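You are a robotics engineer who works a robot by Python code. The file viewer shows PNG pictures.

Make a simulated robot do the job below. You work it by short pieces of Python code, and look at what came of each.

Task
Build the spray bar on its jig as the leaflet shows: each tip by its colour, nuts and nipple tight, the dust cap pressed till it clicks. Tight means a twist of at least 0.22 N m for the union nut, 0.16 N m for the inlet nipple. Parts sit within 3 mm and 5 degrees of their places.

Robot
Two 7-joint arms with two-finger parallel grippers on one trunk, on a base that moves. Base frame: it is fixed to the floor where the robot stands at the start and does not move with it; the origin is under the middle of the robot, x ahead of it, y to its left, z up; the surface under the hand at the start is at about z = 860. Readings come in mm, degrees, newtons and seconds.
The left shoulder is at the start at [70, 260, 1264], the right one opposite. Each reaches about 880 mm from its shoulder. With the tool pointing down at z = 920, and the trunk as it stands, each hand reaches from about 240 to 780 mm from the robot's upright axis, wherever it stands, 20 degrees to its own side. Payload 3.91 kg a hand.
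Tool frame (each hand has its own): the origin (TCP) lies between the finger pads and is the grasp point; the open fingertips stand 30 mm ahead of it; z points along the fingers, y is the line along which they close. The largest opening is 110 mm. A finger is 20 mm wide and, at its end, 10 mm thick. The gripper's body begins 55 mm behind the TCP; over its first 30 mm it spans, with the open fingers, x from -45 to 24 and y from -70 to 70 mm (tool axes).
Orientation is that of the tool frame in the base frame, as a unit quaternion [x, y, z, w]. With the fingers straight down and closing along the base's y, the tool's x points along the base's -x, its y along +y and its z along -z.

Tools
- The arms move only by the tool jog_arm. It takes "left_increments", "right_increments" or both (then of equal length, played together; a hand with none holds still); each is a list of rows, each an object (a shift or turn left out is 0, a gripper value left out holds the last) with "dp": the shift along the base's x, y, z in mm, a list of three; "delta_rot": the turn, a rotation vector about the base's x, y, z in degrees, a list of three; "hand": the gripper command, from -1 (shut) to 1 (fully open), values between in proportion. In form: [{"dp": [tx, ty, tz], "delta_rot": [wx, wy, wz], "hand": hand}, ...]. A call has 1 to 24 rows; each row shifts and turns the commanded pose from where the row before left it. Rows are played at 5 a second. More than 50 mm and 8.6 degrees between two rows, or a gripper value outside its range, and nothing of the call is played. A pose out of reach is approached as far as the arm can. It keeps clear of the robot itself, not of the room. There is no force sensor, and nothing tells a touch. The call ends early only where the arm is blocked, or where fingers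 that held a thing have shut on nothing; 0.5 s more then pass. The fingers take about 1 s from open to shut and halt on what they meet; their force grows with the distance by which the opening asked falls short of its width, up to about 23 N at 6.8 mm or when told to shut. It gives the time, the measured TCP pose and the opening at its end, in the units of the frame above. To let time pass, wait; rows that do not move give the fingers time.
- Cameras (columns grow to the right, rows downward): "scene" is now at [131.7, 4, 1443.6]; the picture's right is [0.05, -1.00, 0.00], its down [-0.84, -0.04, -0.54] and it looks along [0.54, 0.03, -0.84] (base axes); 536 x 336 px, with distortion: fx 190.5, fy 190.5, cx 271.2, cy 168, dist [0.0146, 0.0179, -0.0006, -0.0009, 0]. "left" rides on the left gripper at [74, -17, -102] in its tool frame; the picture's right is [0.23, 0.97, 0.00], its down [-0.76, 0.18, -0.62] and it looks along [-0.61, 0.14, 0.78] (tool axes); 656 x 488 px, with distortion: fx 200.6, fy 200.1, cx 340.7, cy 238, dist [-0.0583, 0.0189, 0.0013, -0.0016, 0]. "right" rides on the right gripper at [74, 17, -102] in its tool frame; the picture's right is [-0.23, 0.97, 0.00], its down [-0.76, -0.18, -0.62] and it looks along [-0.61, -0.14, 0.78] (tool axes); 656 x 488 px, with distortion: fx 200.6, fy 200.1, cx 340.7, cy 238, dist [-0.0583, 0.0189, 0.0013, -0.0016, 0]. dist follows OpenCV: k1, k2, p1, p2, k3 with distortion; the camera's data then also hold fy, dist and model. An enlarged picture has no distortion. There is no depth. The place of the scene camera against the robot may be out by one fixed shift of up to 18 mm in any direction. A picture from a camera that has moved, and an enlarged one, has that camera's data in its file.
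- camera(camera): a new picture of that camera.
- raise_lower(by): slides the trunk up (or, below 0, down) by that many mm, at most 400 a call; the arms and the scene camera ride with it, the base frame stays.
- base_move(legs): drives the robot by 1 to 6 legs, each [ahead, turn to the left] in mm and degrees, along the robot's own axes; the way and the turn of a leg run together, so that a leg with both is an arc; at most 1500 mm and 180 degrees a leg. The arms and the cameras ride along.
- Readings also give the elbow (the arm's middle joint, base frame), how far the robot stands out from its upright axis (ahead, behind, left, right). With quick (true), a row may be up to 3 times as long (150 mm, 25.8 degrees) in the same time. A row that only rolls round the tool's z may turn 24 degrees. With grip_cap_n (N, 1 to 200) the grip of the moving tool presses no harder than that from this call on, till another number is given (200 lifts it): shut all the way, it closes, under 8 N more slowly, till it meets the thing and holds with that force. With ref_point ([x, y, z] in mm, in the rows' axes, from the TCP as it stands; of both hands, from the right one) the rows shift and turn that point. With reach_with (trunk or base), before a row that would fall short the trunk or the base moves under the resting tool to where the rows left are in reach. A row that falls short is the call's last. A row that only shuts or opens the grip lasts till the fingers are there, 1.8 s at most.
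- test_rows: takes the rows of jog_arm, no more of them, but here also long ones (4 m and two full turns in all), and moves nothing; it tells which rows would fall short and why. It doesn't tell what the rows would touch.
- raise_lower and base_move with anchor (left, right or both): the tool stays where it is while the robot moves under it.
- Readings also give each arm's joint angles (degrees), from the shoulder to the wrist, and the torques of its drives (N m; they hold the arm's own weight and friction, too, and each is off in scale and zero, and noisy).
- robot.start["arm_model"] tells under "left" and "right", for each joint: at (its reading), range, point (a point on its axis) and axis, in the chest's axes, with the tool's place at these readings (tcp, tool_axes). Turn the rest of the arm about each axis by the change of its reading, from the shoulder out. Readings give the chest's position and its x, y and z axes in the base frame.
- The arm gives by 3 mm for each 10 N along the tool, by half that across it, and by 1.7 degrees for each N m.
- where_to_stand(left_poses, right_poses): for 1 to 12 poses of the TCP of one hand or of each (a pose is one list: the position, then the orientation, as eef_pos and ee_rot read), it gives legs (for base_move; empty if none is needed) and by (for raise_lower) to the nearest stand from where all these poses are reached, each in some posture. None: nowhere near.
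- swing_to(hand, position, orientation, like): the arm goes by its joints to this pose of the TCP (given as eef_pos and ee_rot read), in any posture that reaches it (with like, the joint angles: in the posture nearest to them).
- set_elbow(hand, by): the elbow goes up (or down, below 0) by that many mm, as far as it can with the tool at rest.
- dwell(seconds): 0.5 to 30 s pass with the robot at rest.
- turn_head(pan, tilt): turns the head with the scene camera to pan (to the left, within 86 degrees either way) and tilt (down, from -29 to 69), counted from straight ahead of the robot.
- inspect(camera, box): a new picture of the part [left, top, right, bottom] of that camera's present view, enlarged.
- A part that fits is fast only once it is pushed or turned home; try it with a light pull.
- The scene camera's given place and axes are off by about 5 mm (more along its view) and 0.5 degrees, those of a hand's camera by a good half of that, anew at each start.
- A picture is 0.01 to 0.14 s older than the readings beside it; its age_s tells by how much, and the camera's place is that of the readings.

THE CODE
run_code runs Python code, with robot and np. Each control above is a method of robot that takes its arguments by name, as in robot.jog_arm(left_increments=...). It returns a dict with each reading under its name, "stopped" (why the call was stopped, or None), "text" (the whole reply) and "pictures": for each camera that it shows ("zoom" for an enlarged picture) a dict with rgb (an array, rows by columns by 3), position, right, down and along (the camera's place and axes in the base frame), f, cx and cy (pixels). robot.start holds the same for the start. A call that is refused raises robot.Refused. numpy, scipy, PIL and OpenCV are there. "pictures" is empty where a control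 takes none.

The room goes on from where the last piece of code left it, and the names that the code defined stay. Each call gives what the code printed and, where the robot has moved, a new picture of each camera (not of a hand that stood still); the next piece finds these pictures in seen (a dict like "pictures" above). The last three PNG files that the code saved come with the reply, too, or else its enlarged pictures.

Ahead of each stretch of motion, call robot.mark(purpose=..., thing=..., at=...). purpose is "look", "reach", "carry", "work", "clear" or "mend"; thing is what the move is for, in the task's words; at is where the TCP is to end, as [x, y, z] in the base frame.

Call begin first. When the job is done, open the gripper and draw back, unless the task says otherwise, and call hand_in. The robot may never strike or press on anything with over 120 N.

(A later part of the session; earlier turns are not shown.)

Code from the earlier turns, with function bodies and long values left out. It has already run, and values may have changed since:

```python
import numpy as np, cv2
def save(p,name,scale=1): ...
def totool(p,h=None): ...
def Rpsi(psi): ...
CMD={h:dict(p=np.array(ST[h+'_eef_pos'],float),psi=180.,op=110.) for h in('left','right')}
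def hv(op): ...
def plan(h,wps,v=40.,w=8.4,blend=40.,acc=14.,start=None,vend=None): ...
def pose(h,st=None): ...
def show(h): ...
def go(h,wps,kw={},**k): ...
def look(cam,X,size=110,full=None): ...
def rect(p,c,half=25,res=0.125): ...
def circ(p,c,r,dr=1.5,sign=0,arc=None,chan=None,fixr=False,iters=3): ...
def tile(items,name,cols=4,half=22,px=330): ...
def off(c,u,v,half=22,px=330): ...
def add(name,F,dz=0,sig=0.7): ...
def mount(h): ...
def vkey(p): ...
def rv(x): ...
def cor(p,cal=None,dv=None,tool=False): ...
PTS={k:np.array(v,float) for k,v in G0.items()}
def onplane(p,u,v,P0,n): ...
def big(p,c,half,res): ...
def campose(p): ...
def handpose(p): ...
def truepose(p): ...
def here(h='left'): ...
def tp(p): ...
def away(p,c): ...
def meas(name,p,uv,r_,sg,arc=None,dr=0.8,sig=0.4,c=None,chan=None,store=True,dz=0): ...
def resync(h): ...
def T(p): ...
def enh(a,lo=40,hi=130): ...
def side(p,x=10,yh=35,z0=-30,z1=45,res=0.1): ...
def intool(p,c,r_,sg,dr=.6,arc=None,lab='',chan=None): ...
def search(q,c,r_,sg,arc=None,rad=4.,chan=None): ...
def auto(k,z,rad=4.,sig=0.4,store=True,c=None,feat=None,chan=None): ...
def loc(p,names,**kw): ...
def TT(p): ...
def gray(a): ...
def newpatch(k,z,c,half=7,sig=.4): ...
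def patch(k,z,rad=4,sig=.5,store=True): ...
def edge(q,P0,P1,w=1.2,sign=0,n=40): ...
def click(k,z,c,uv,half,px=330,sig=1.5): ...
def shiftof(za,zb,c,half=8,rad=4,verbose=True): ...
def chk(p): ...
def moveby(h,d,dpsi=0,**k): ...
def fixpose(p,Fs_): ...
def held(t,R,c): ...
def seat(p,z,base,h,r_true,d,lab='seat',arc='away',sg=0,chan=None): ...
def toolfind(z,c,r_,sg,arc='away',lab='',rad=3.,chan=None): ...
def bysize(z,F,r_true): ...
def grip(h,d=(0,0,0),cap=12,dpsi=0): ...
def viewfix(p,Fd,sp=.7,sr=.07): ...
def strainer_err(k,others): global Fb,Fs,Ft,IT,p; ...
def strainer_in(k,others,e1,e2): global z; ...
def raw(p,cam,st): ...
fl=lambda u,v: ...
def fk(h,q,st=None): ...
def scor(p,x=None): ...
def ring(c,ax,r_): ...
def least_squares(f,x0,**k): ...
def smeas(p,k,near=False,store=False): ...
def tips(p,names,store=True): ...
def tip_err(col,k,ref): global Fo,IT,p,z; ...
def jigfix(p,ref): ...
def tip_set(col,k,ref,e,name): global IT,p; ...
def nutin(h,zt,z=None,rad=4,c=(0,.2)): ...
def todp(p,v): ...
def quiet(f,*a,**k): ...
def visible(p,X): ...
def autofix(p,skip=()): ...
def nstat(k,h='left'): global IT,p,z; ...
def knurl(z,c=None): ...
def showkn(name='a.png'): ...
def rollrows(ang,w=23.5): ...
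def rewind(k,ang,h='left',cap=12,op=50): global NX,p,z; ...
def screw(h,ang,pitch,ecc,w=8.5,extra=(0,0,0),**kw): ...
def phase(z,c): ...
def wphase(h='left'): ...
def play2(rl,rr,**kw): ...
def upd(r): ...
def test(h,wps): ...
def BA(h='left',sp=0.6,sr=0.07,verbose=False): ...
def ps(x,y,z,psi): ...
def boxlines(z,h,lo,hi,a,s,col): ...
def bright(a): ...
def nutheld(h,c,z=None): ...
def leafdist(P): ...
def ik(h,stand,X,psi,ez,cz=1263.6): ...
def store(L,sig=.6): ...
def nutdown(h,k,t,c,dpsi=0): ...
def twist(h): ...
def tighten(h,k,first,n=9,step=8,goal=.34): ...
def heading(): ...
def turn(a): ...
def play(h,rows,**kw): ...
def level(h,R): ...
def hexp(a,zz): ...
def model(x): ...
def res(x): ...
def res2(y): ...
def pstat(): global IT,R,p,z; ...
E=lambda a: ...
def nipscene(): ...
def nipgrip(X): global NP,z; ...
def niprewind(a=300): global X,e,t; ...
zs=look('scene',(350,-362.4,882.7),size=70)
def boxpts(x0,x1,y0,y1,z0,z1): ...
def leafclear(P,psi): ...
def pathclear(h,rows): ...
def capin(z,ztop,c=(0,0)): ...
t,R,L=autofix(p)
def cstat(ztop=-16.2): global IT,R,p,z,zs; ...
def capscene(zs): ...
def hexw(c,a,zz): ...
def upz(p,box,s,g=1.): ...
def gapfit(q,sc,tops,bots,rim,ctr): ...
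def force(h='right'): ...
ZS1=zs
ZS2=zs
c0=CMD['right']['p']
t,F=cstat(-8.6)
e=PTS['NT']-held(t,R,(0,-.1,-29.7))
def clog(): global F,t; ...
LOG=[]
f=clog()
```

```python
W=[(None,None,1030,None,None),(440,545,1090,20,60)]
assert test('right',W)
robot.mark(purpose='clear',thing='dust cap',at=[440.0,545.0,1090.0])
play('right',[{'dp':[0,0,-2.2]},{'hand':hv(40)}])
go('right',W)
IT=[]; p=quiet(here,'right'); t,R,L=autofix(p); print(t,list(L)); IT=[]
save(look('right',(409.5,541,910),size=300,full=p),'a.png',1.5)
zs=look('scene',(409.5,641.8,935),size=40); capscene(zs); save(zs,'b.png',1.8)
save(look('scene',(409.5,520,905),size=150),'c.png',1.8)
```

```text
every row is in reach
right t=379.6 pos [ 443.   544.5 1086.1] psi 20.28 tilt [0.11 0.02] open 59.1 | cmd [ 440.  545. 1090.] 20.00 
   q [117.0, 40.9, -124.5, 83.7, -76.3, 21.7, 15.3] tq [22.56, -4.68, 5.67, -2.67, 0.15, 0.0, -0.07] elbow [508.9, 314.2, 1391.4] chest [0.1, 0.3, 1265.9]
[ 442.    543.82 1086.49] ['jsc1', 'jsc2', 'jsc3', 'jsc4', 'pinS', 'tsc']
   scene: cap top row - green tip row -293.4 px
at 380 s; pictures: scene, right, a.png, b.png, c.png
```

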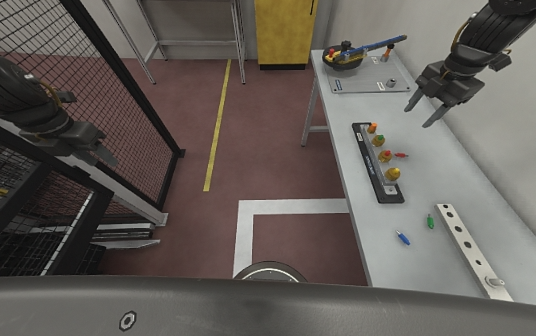

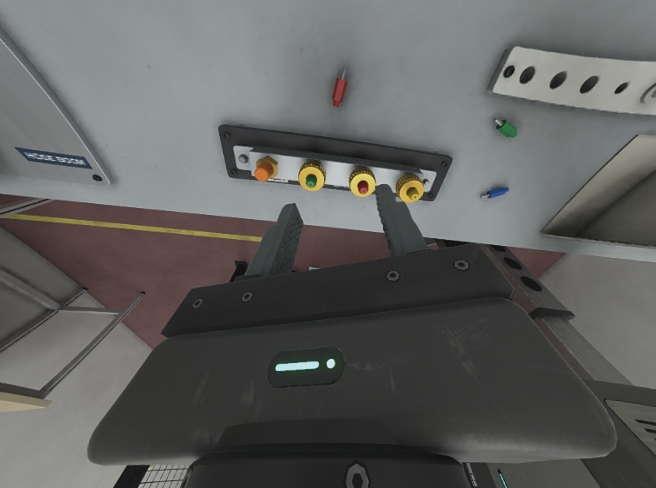

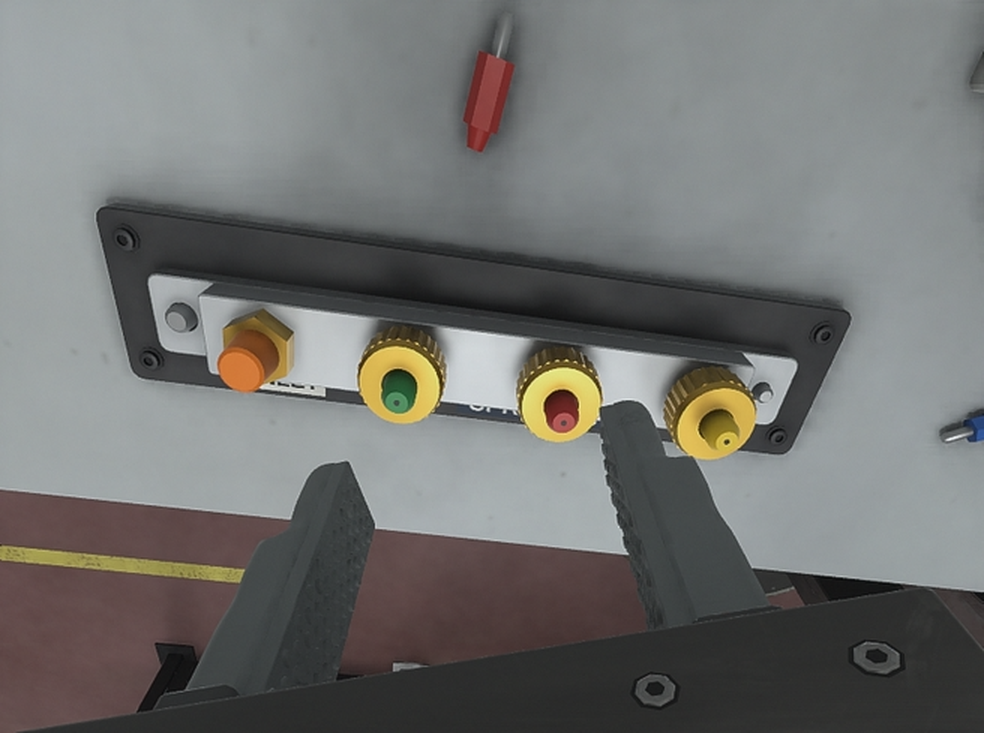

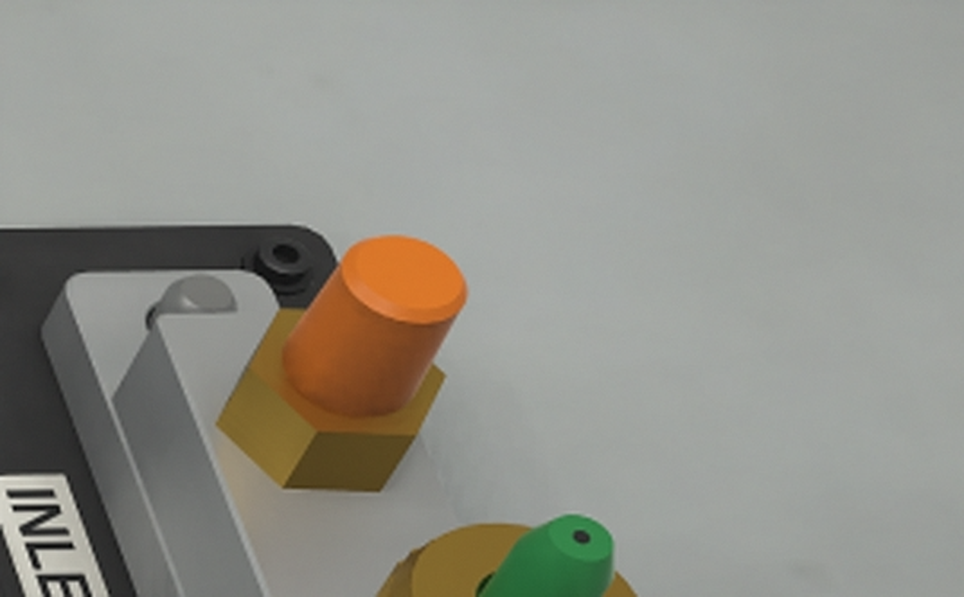

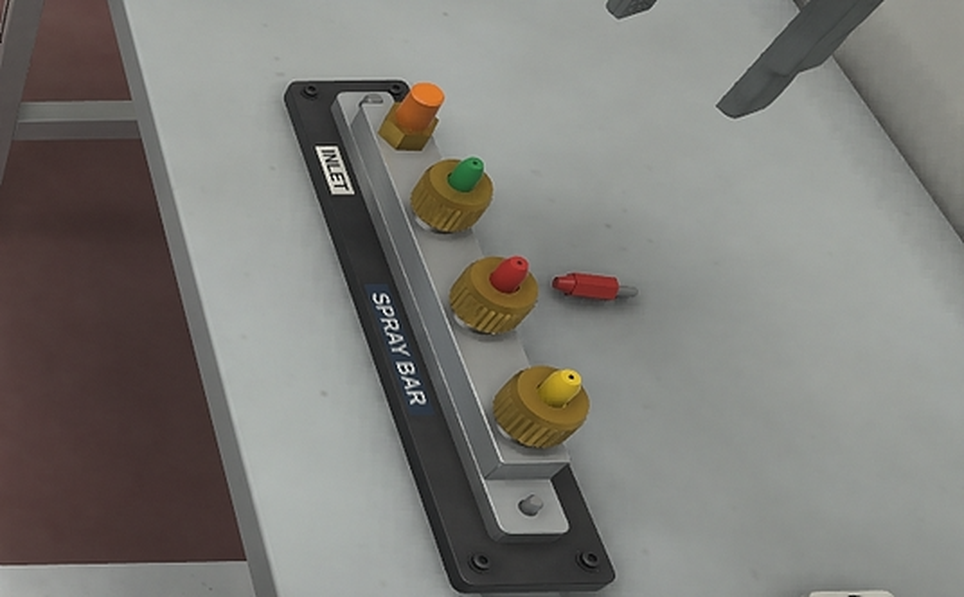

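```python
IT=[]
zc=look('right',(409.5,641.8,930),full=p); F=auto('capf',zc,c=(409.5,641.8,939.3),feat=(7.97,-1,None),chan=(1,1,0),store=False,rad=2)
for k in('G','R','Y'):
    zz=look('right',PTS['J'+k]+[0,0,15],full=p)
    auto('nut'+k,zz,c=np.r_[PTS['J'+k][:2],935.],feat=(17,-1,None),chan=(1,1,-1),store=False,rad=2)
    auto('tip'+k,zz,c=np.r_[PTS['J'+k][:2],951.5],feat=(1.22,1,None),chan={'G':(0,1,0),'R':(1,0,0),'Y':None}[k],store=False,rad=3)
tile(IT,'a.png',4); save(zc,'b.png',1.5)
import cv2
def shiftof(A,B,box,off):
    g=lambda im:np.linalg.norm(np.stack([cv2.Sobel(cv2.GaussianBlur(np.log(im['rgb'].astype(np.float32)+20),(0,0),1),cv2.CV_32F,*d) for d in((1,0),(0,1))],-1).reshape(*im['rgb'].shape[:2],-1),axis=2)
    l,t_,r,b=[int(v/1.8) for v in box]; a=cv2.resize(g(A)[t_:b,l:r],None,fx=4,fy=4,interpolation=cv2.INTER_CUBIC); c=cv2.resize(g(B)[t_+off-6:b+off+6,l-6:r+6],None,fx=4,fy=4,interpolation=cv2.INTER_CUBIC)
    m=cv2.matchTemplate(c,a,cv2.TM_CCOEFF_NORMED); _,mx,_,lc=cv2.minMaxLoc(m); return (np.array(lc)/4-6+[0,off])*1.8
for nm,A in(('pressed 21 N',ZS1),('light pull',ZS2)): print(nm,'cap shift vs hex, px (4.7 px/mm)',shiftof(A,zs,(360,240,475,300),-9)-shiftof(A,zs,(260,455,400,520),-9))
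```

```text
capf [409.03 641.81 939.3 ] d [-0.47  0.01] r 8.03 inl 0.85
nutG [409.17 576.43 935.  ] d [-0.42 -0.67] r 17.04 inl 0.96
tipG [409.06 575.72 951.5 ] d [-0.53 -1.38] r 1.23 inl 1.00
nutR [409.12 506.38 935.  ] d [-0.34 -0.72] r 17.02 inl 0.93
tipR [408.99 506.68 951.5 ] d [-0.48 -0.42] r 1.23 inl 1.00
nutY [409.12 436.29 935.  ] d [-0.22 -0.82] r 17.00 inl 0.98
tipY [409.39 436.44 951.5 ] d [ 0.05 -0.66] r 1.24 inl 1.00
pressed 21 N cap shift vs hex, px (4.7 px/mm) [ 0.   -0.45]
light pull cap shift vs hex, px (4.7 px/mm) [-0.9   1.35]
at 380 s; pictures: a.png, b.png
```

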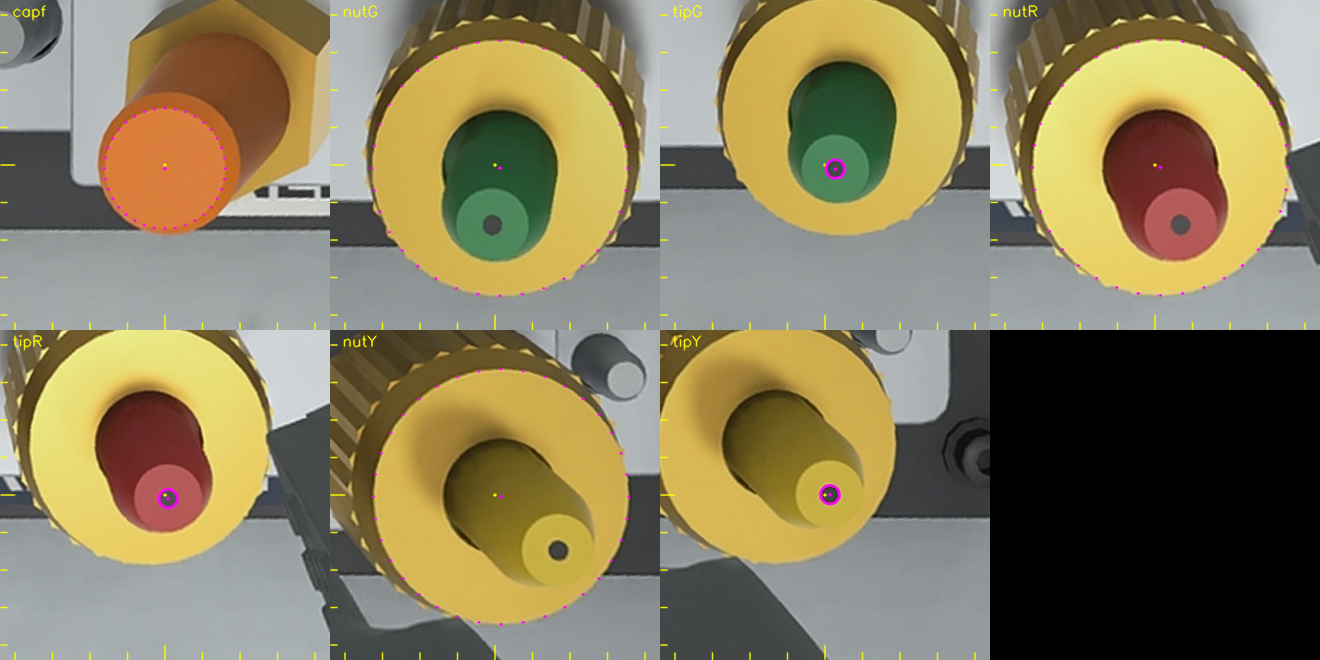

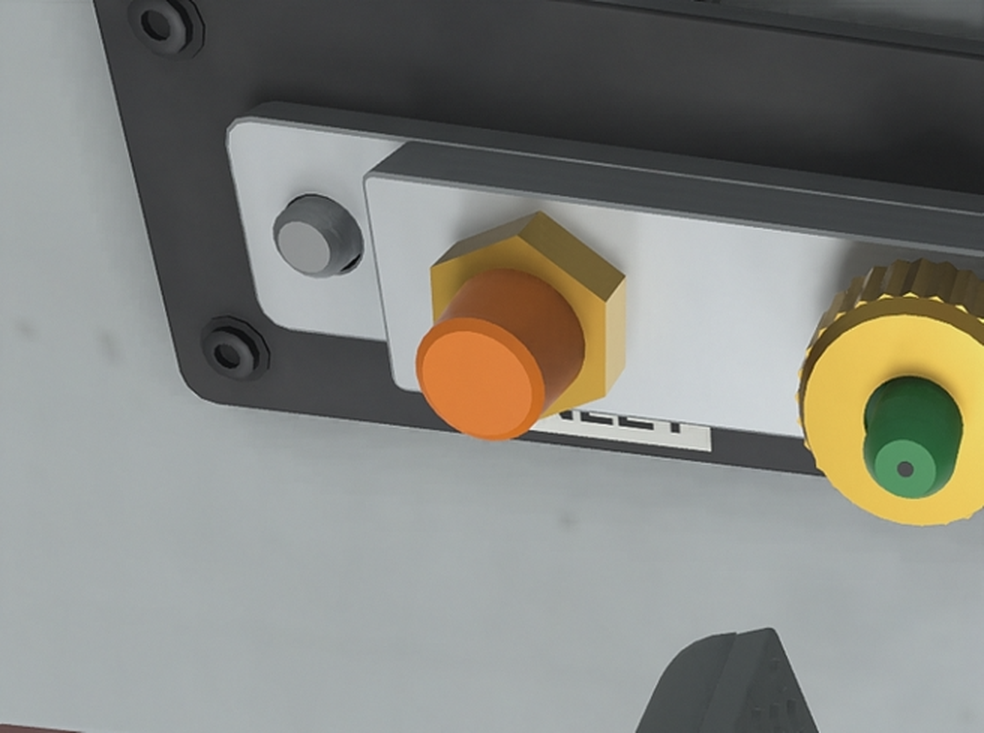

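Request:
hand_in()

```text
Handed in.
```

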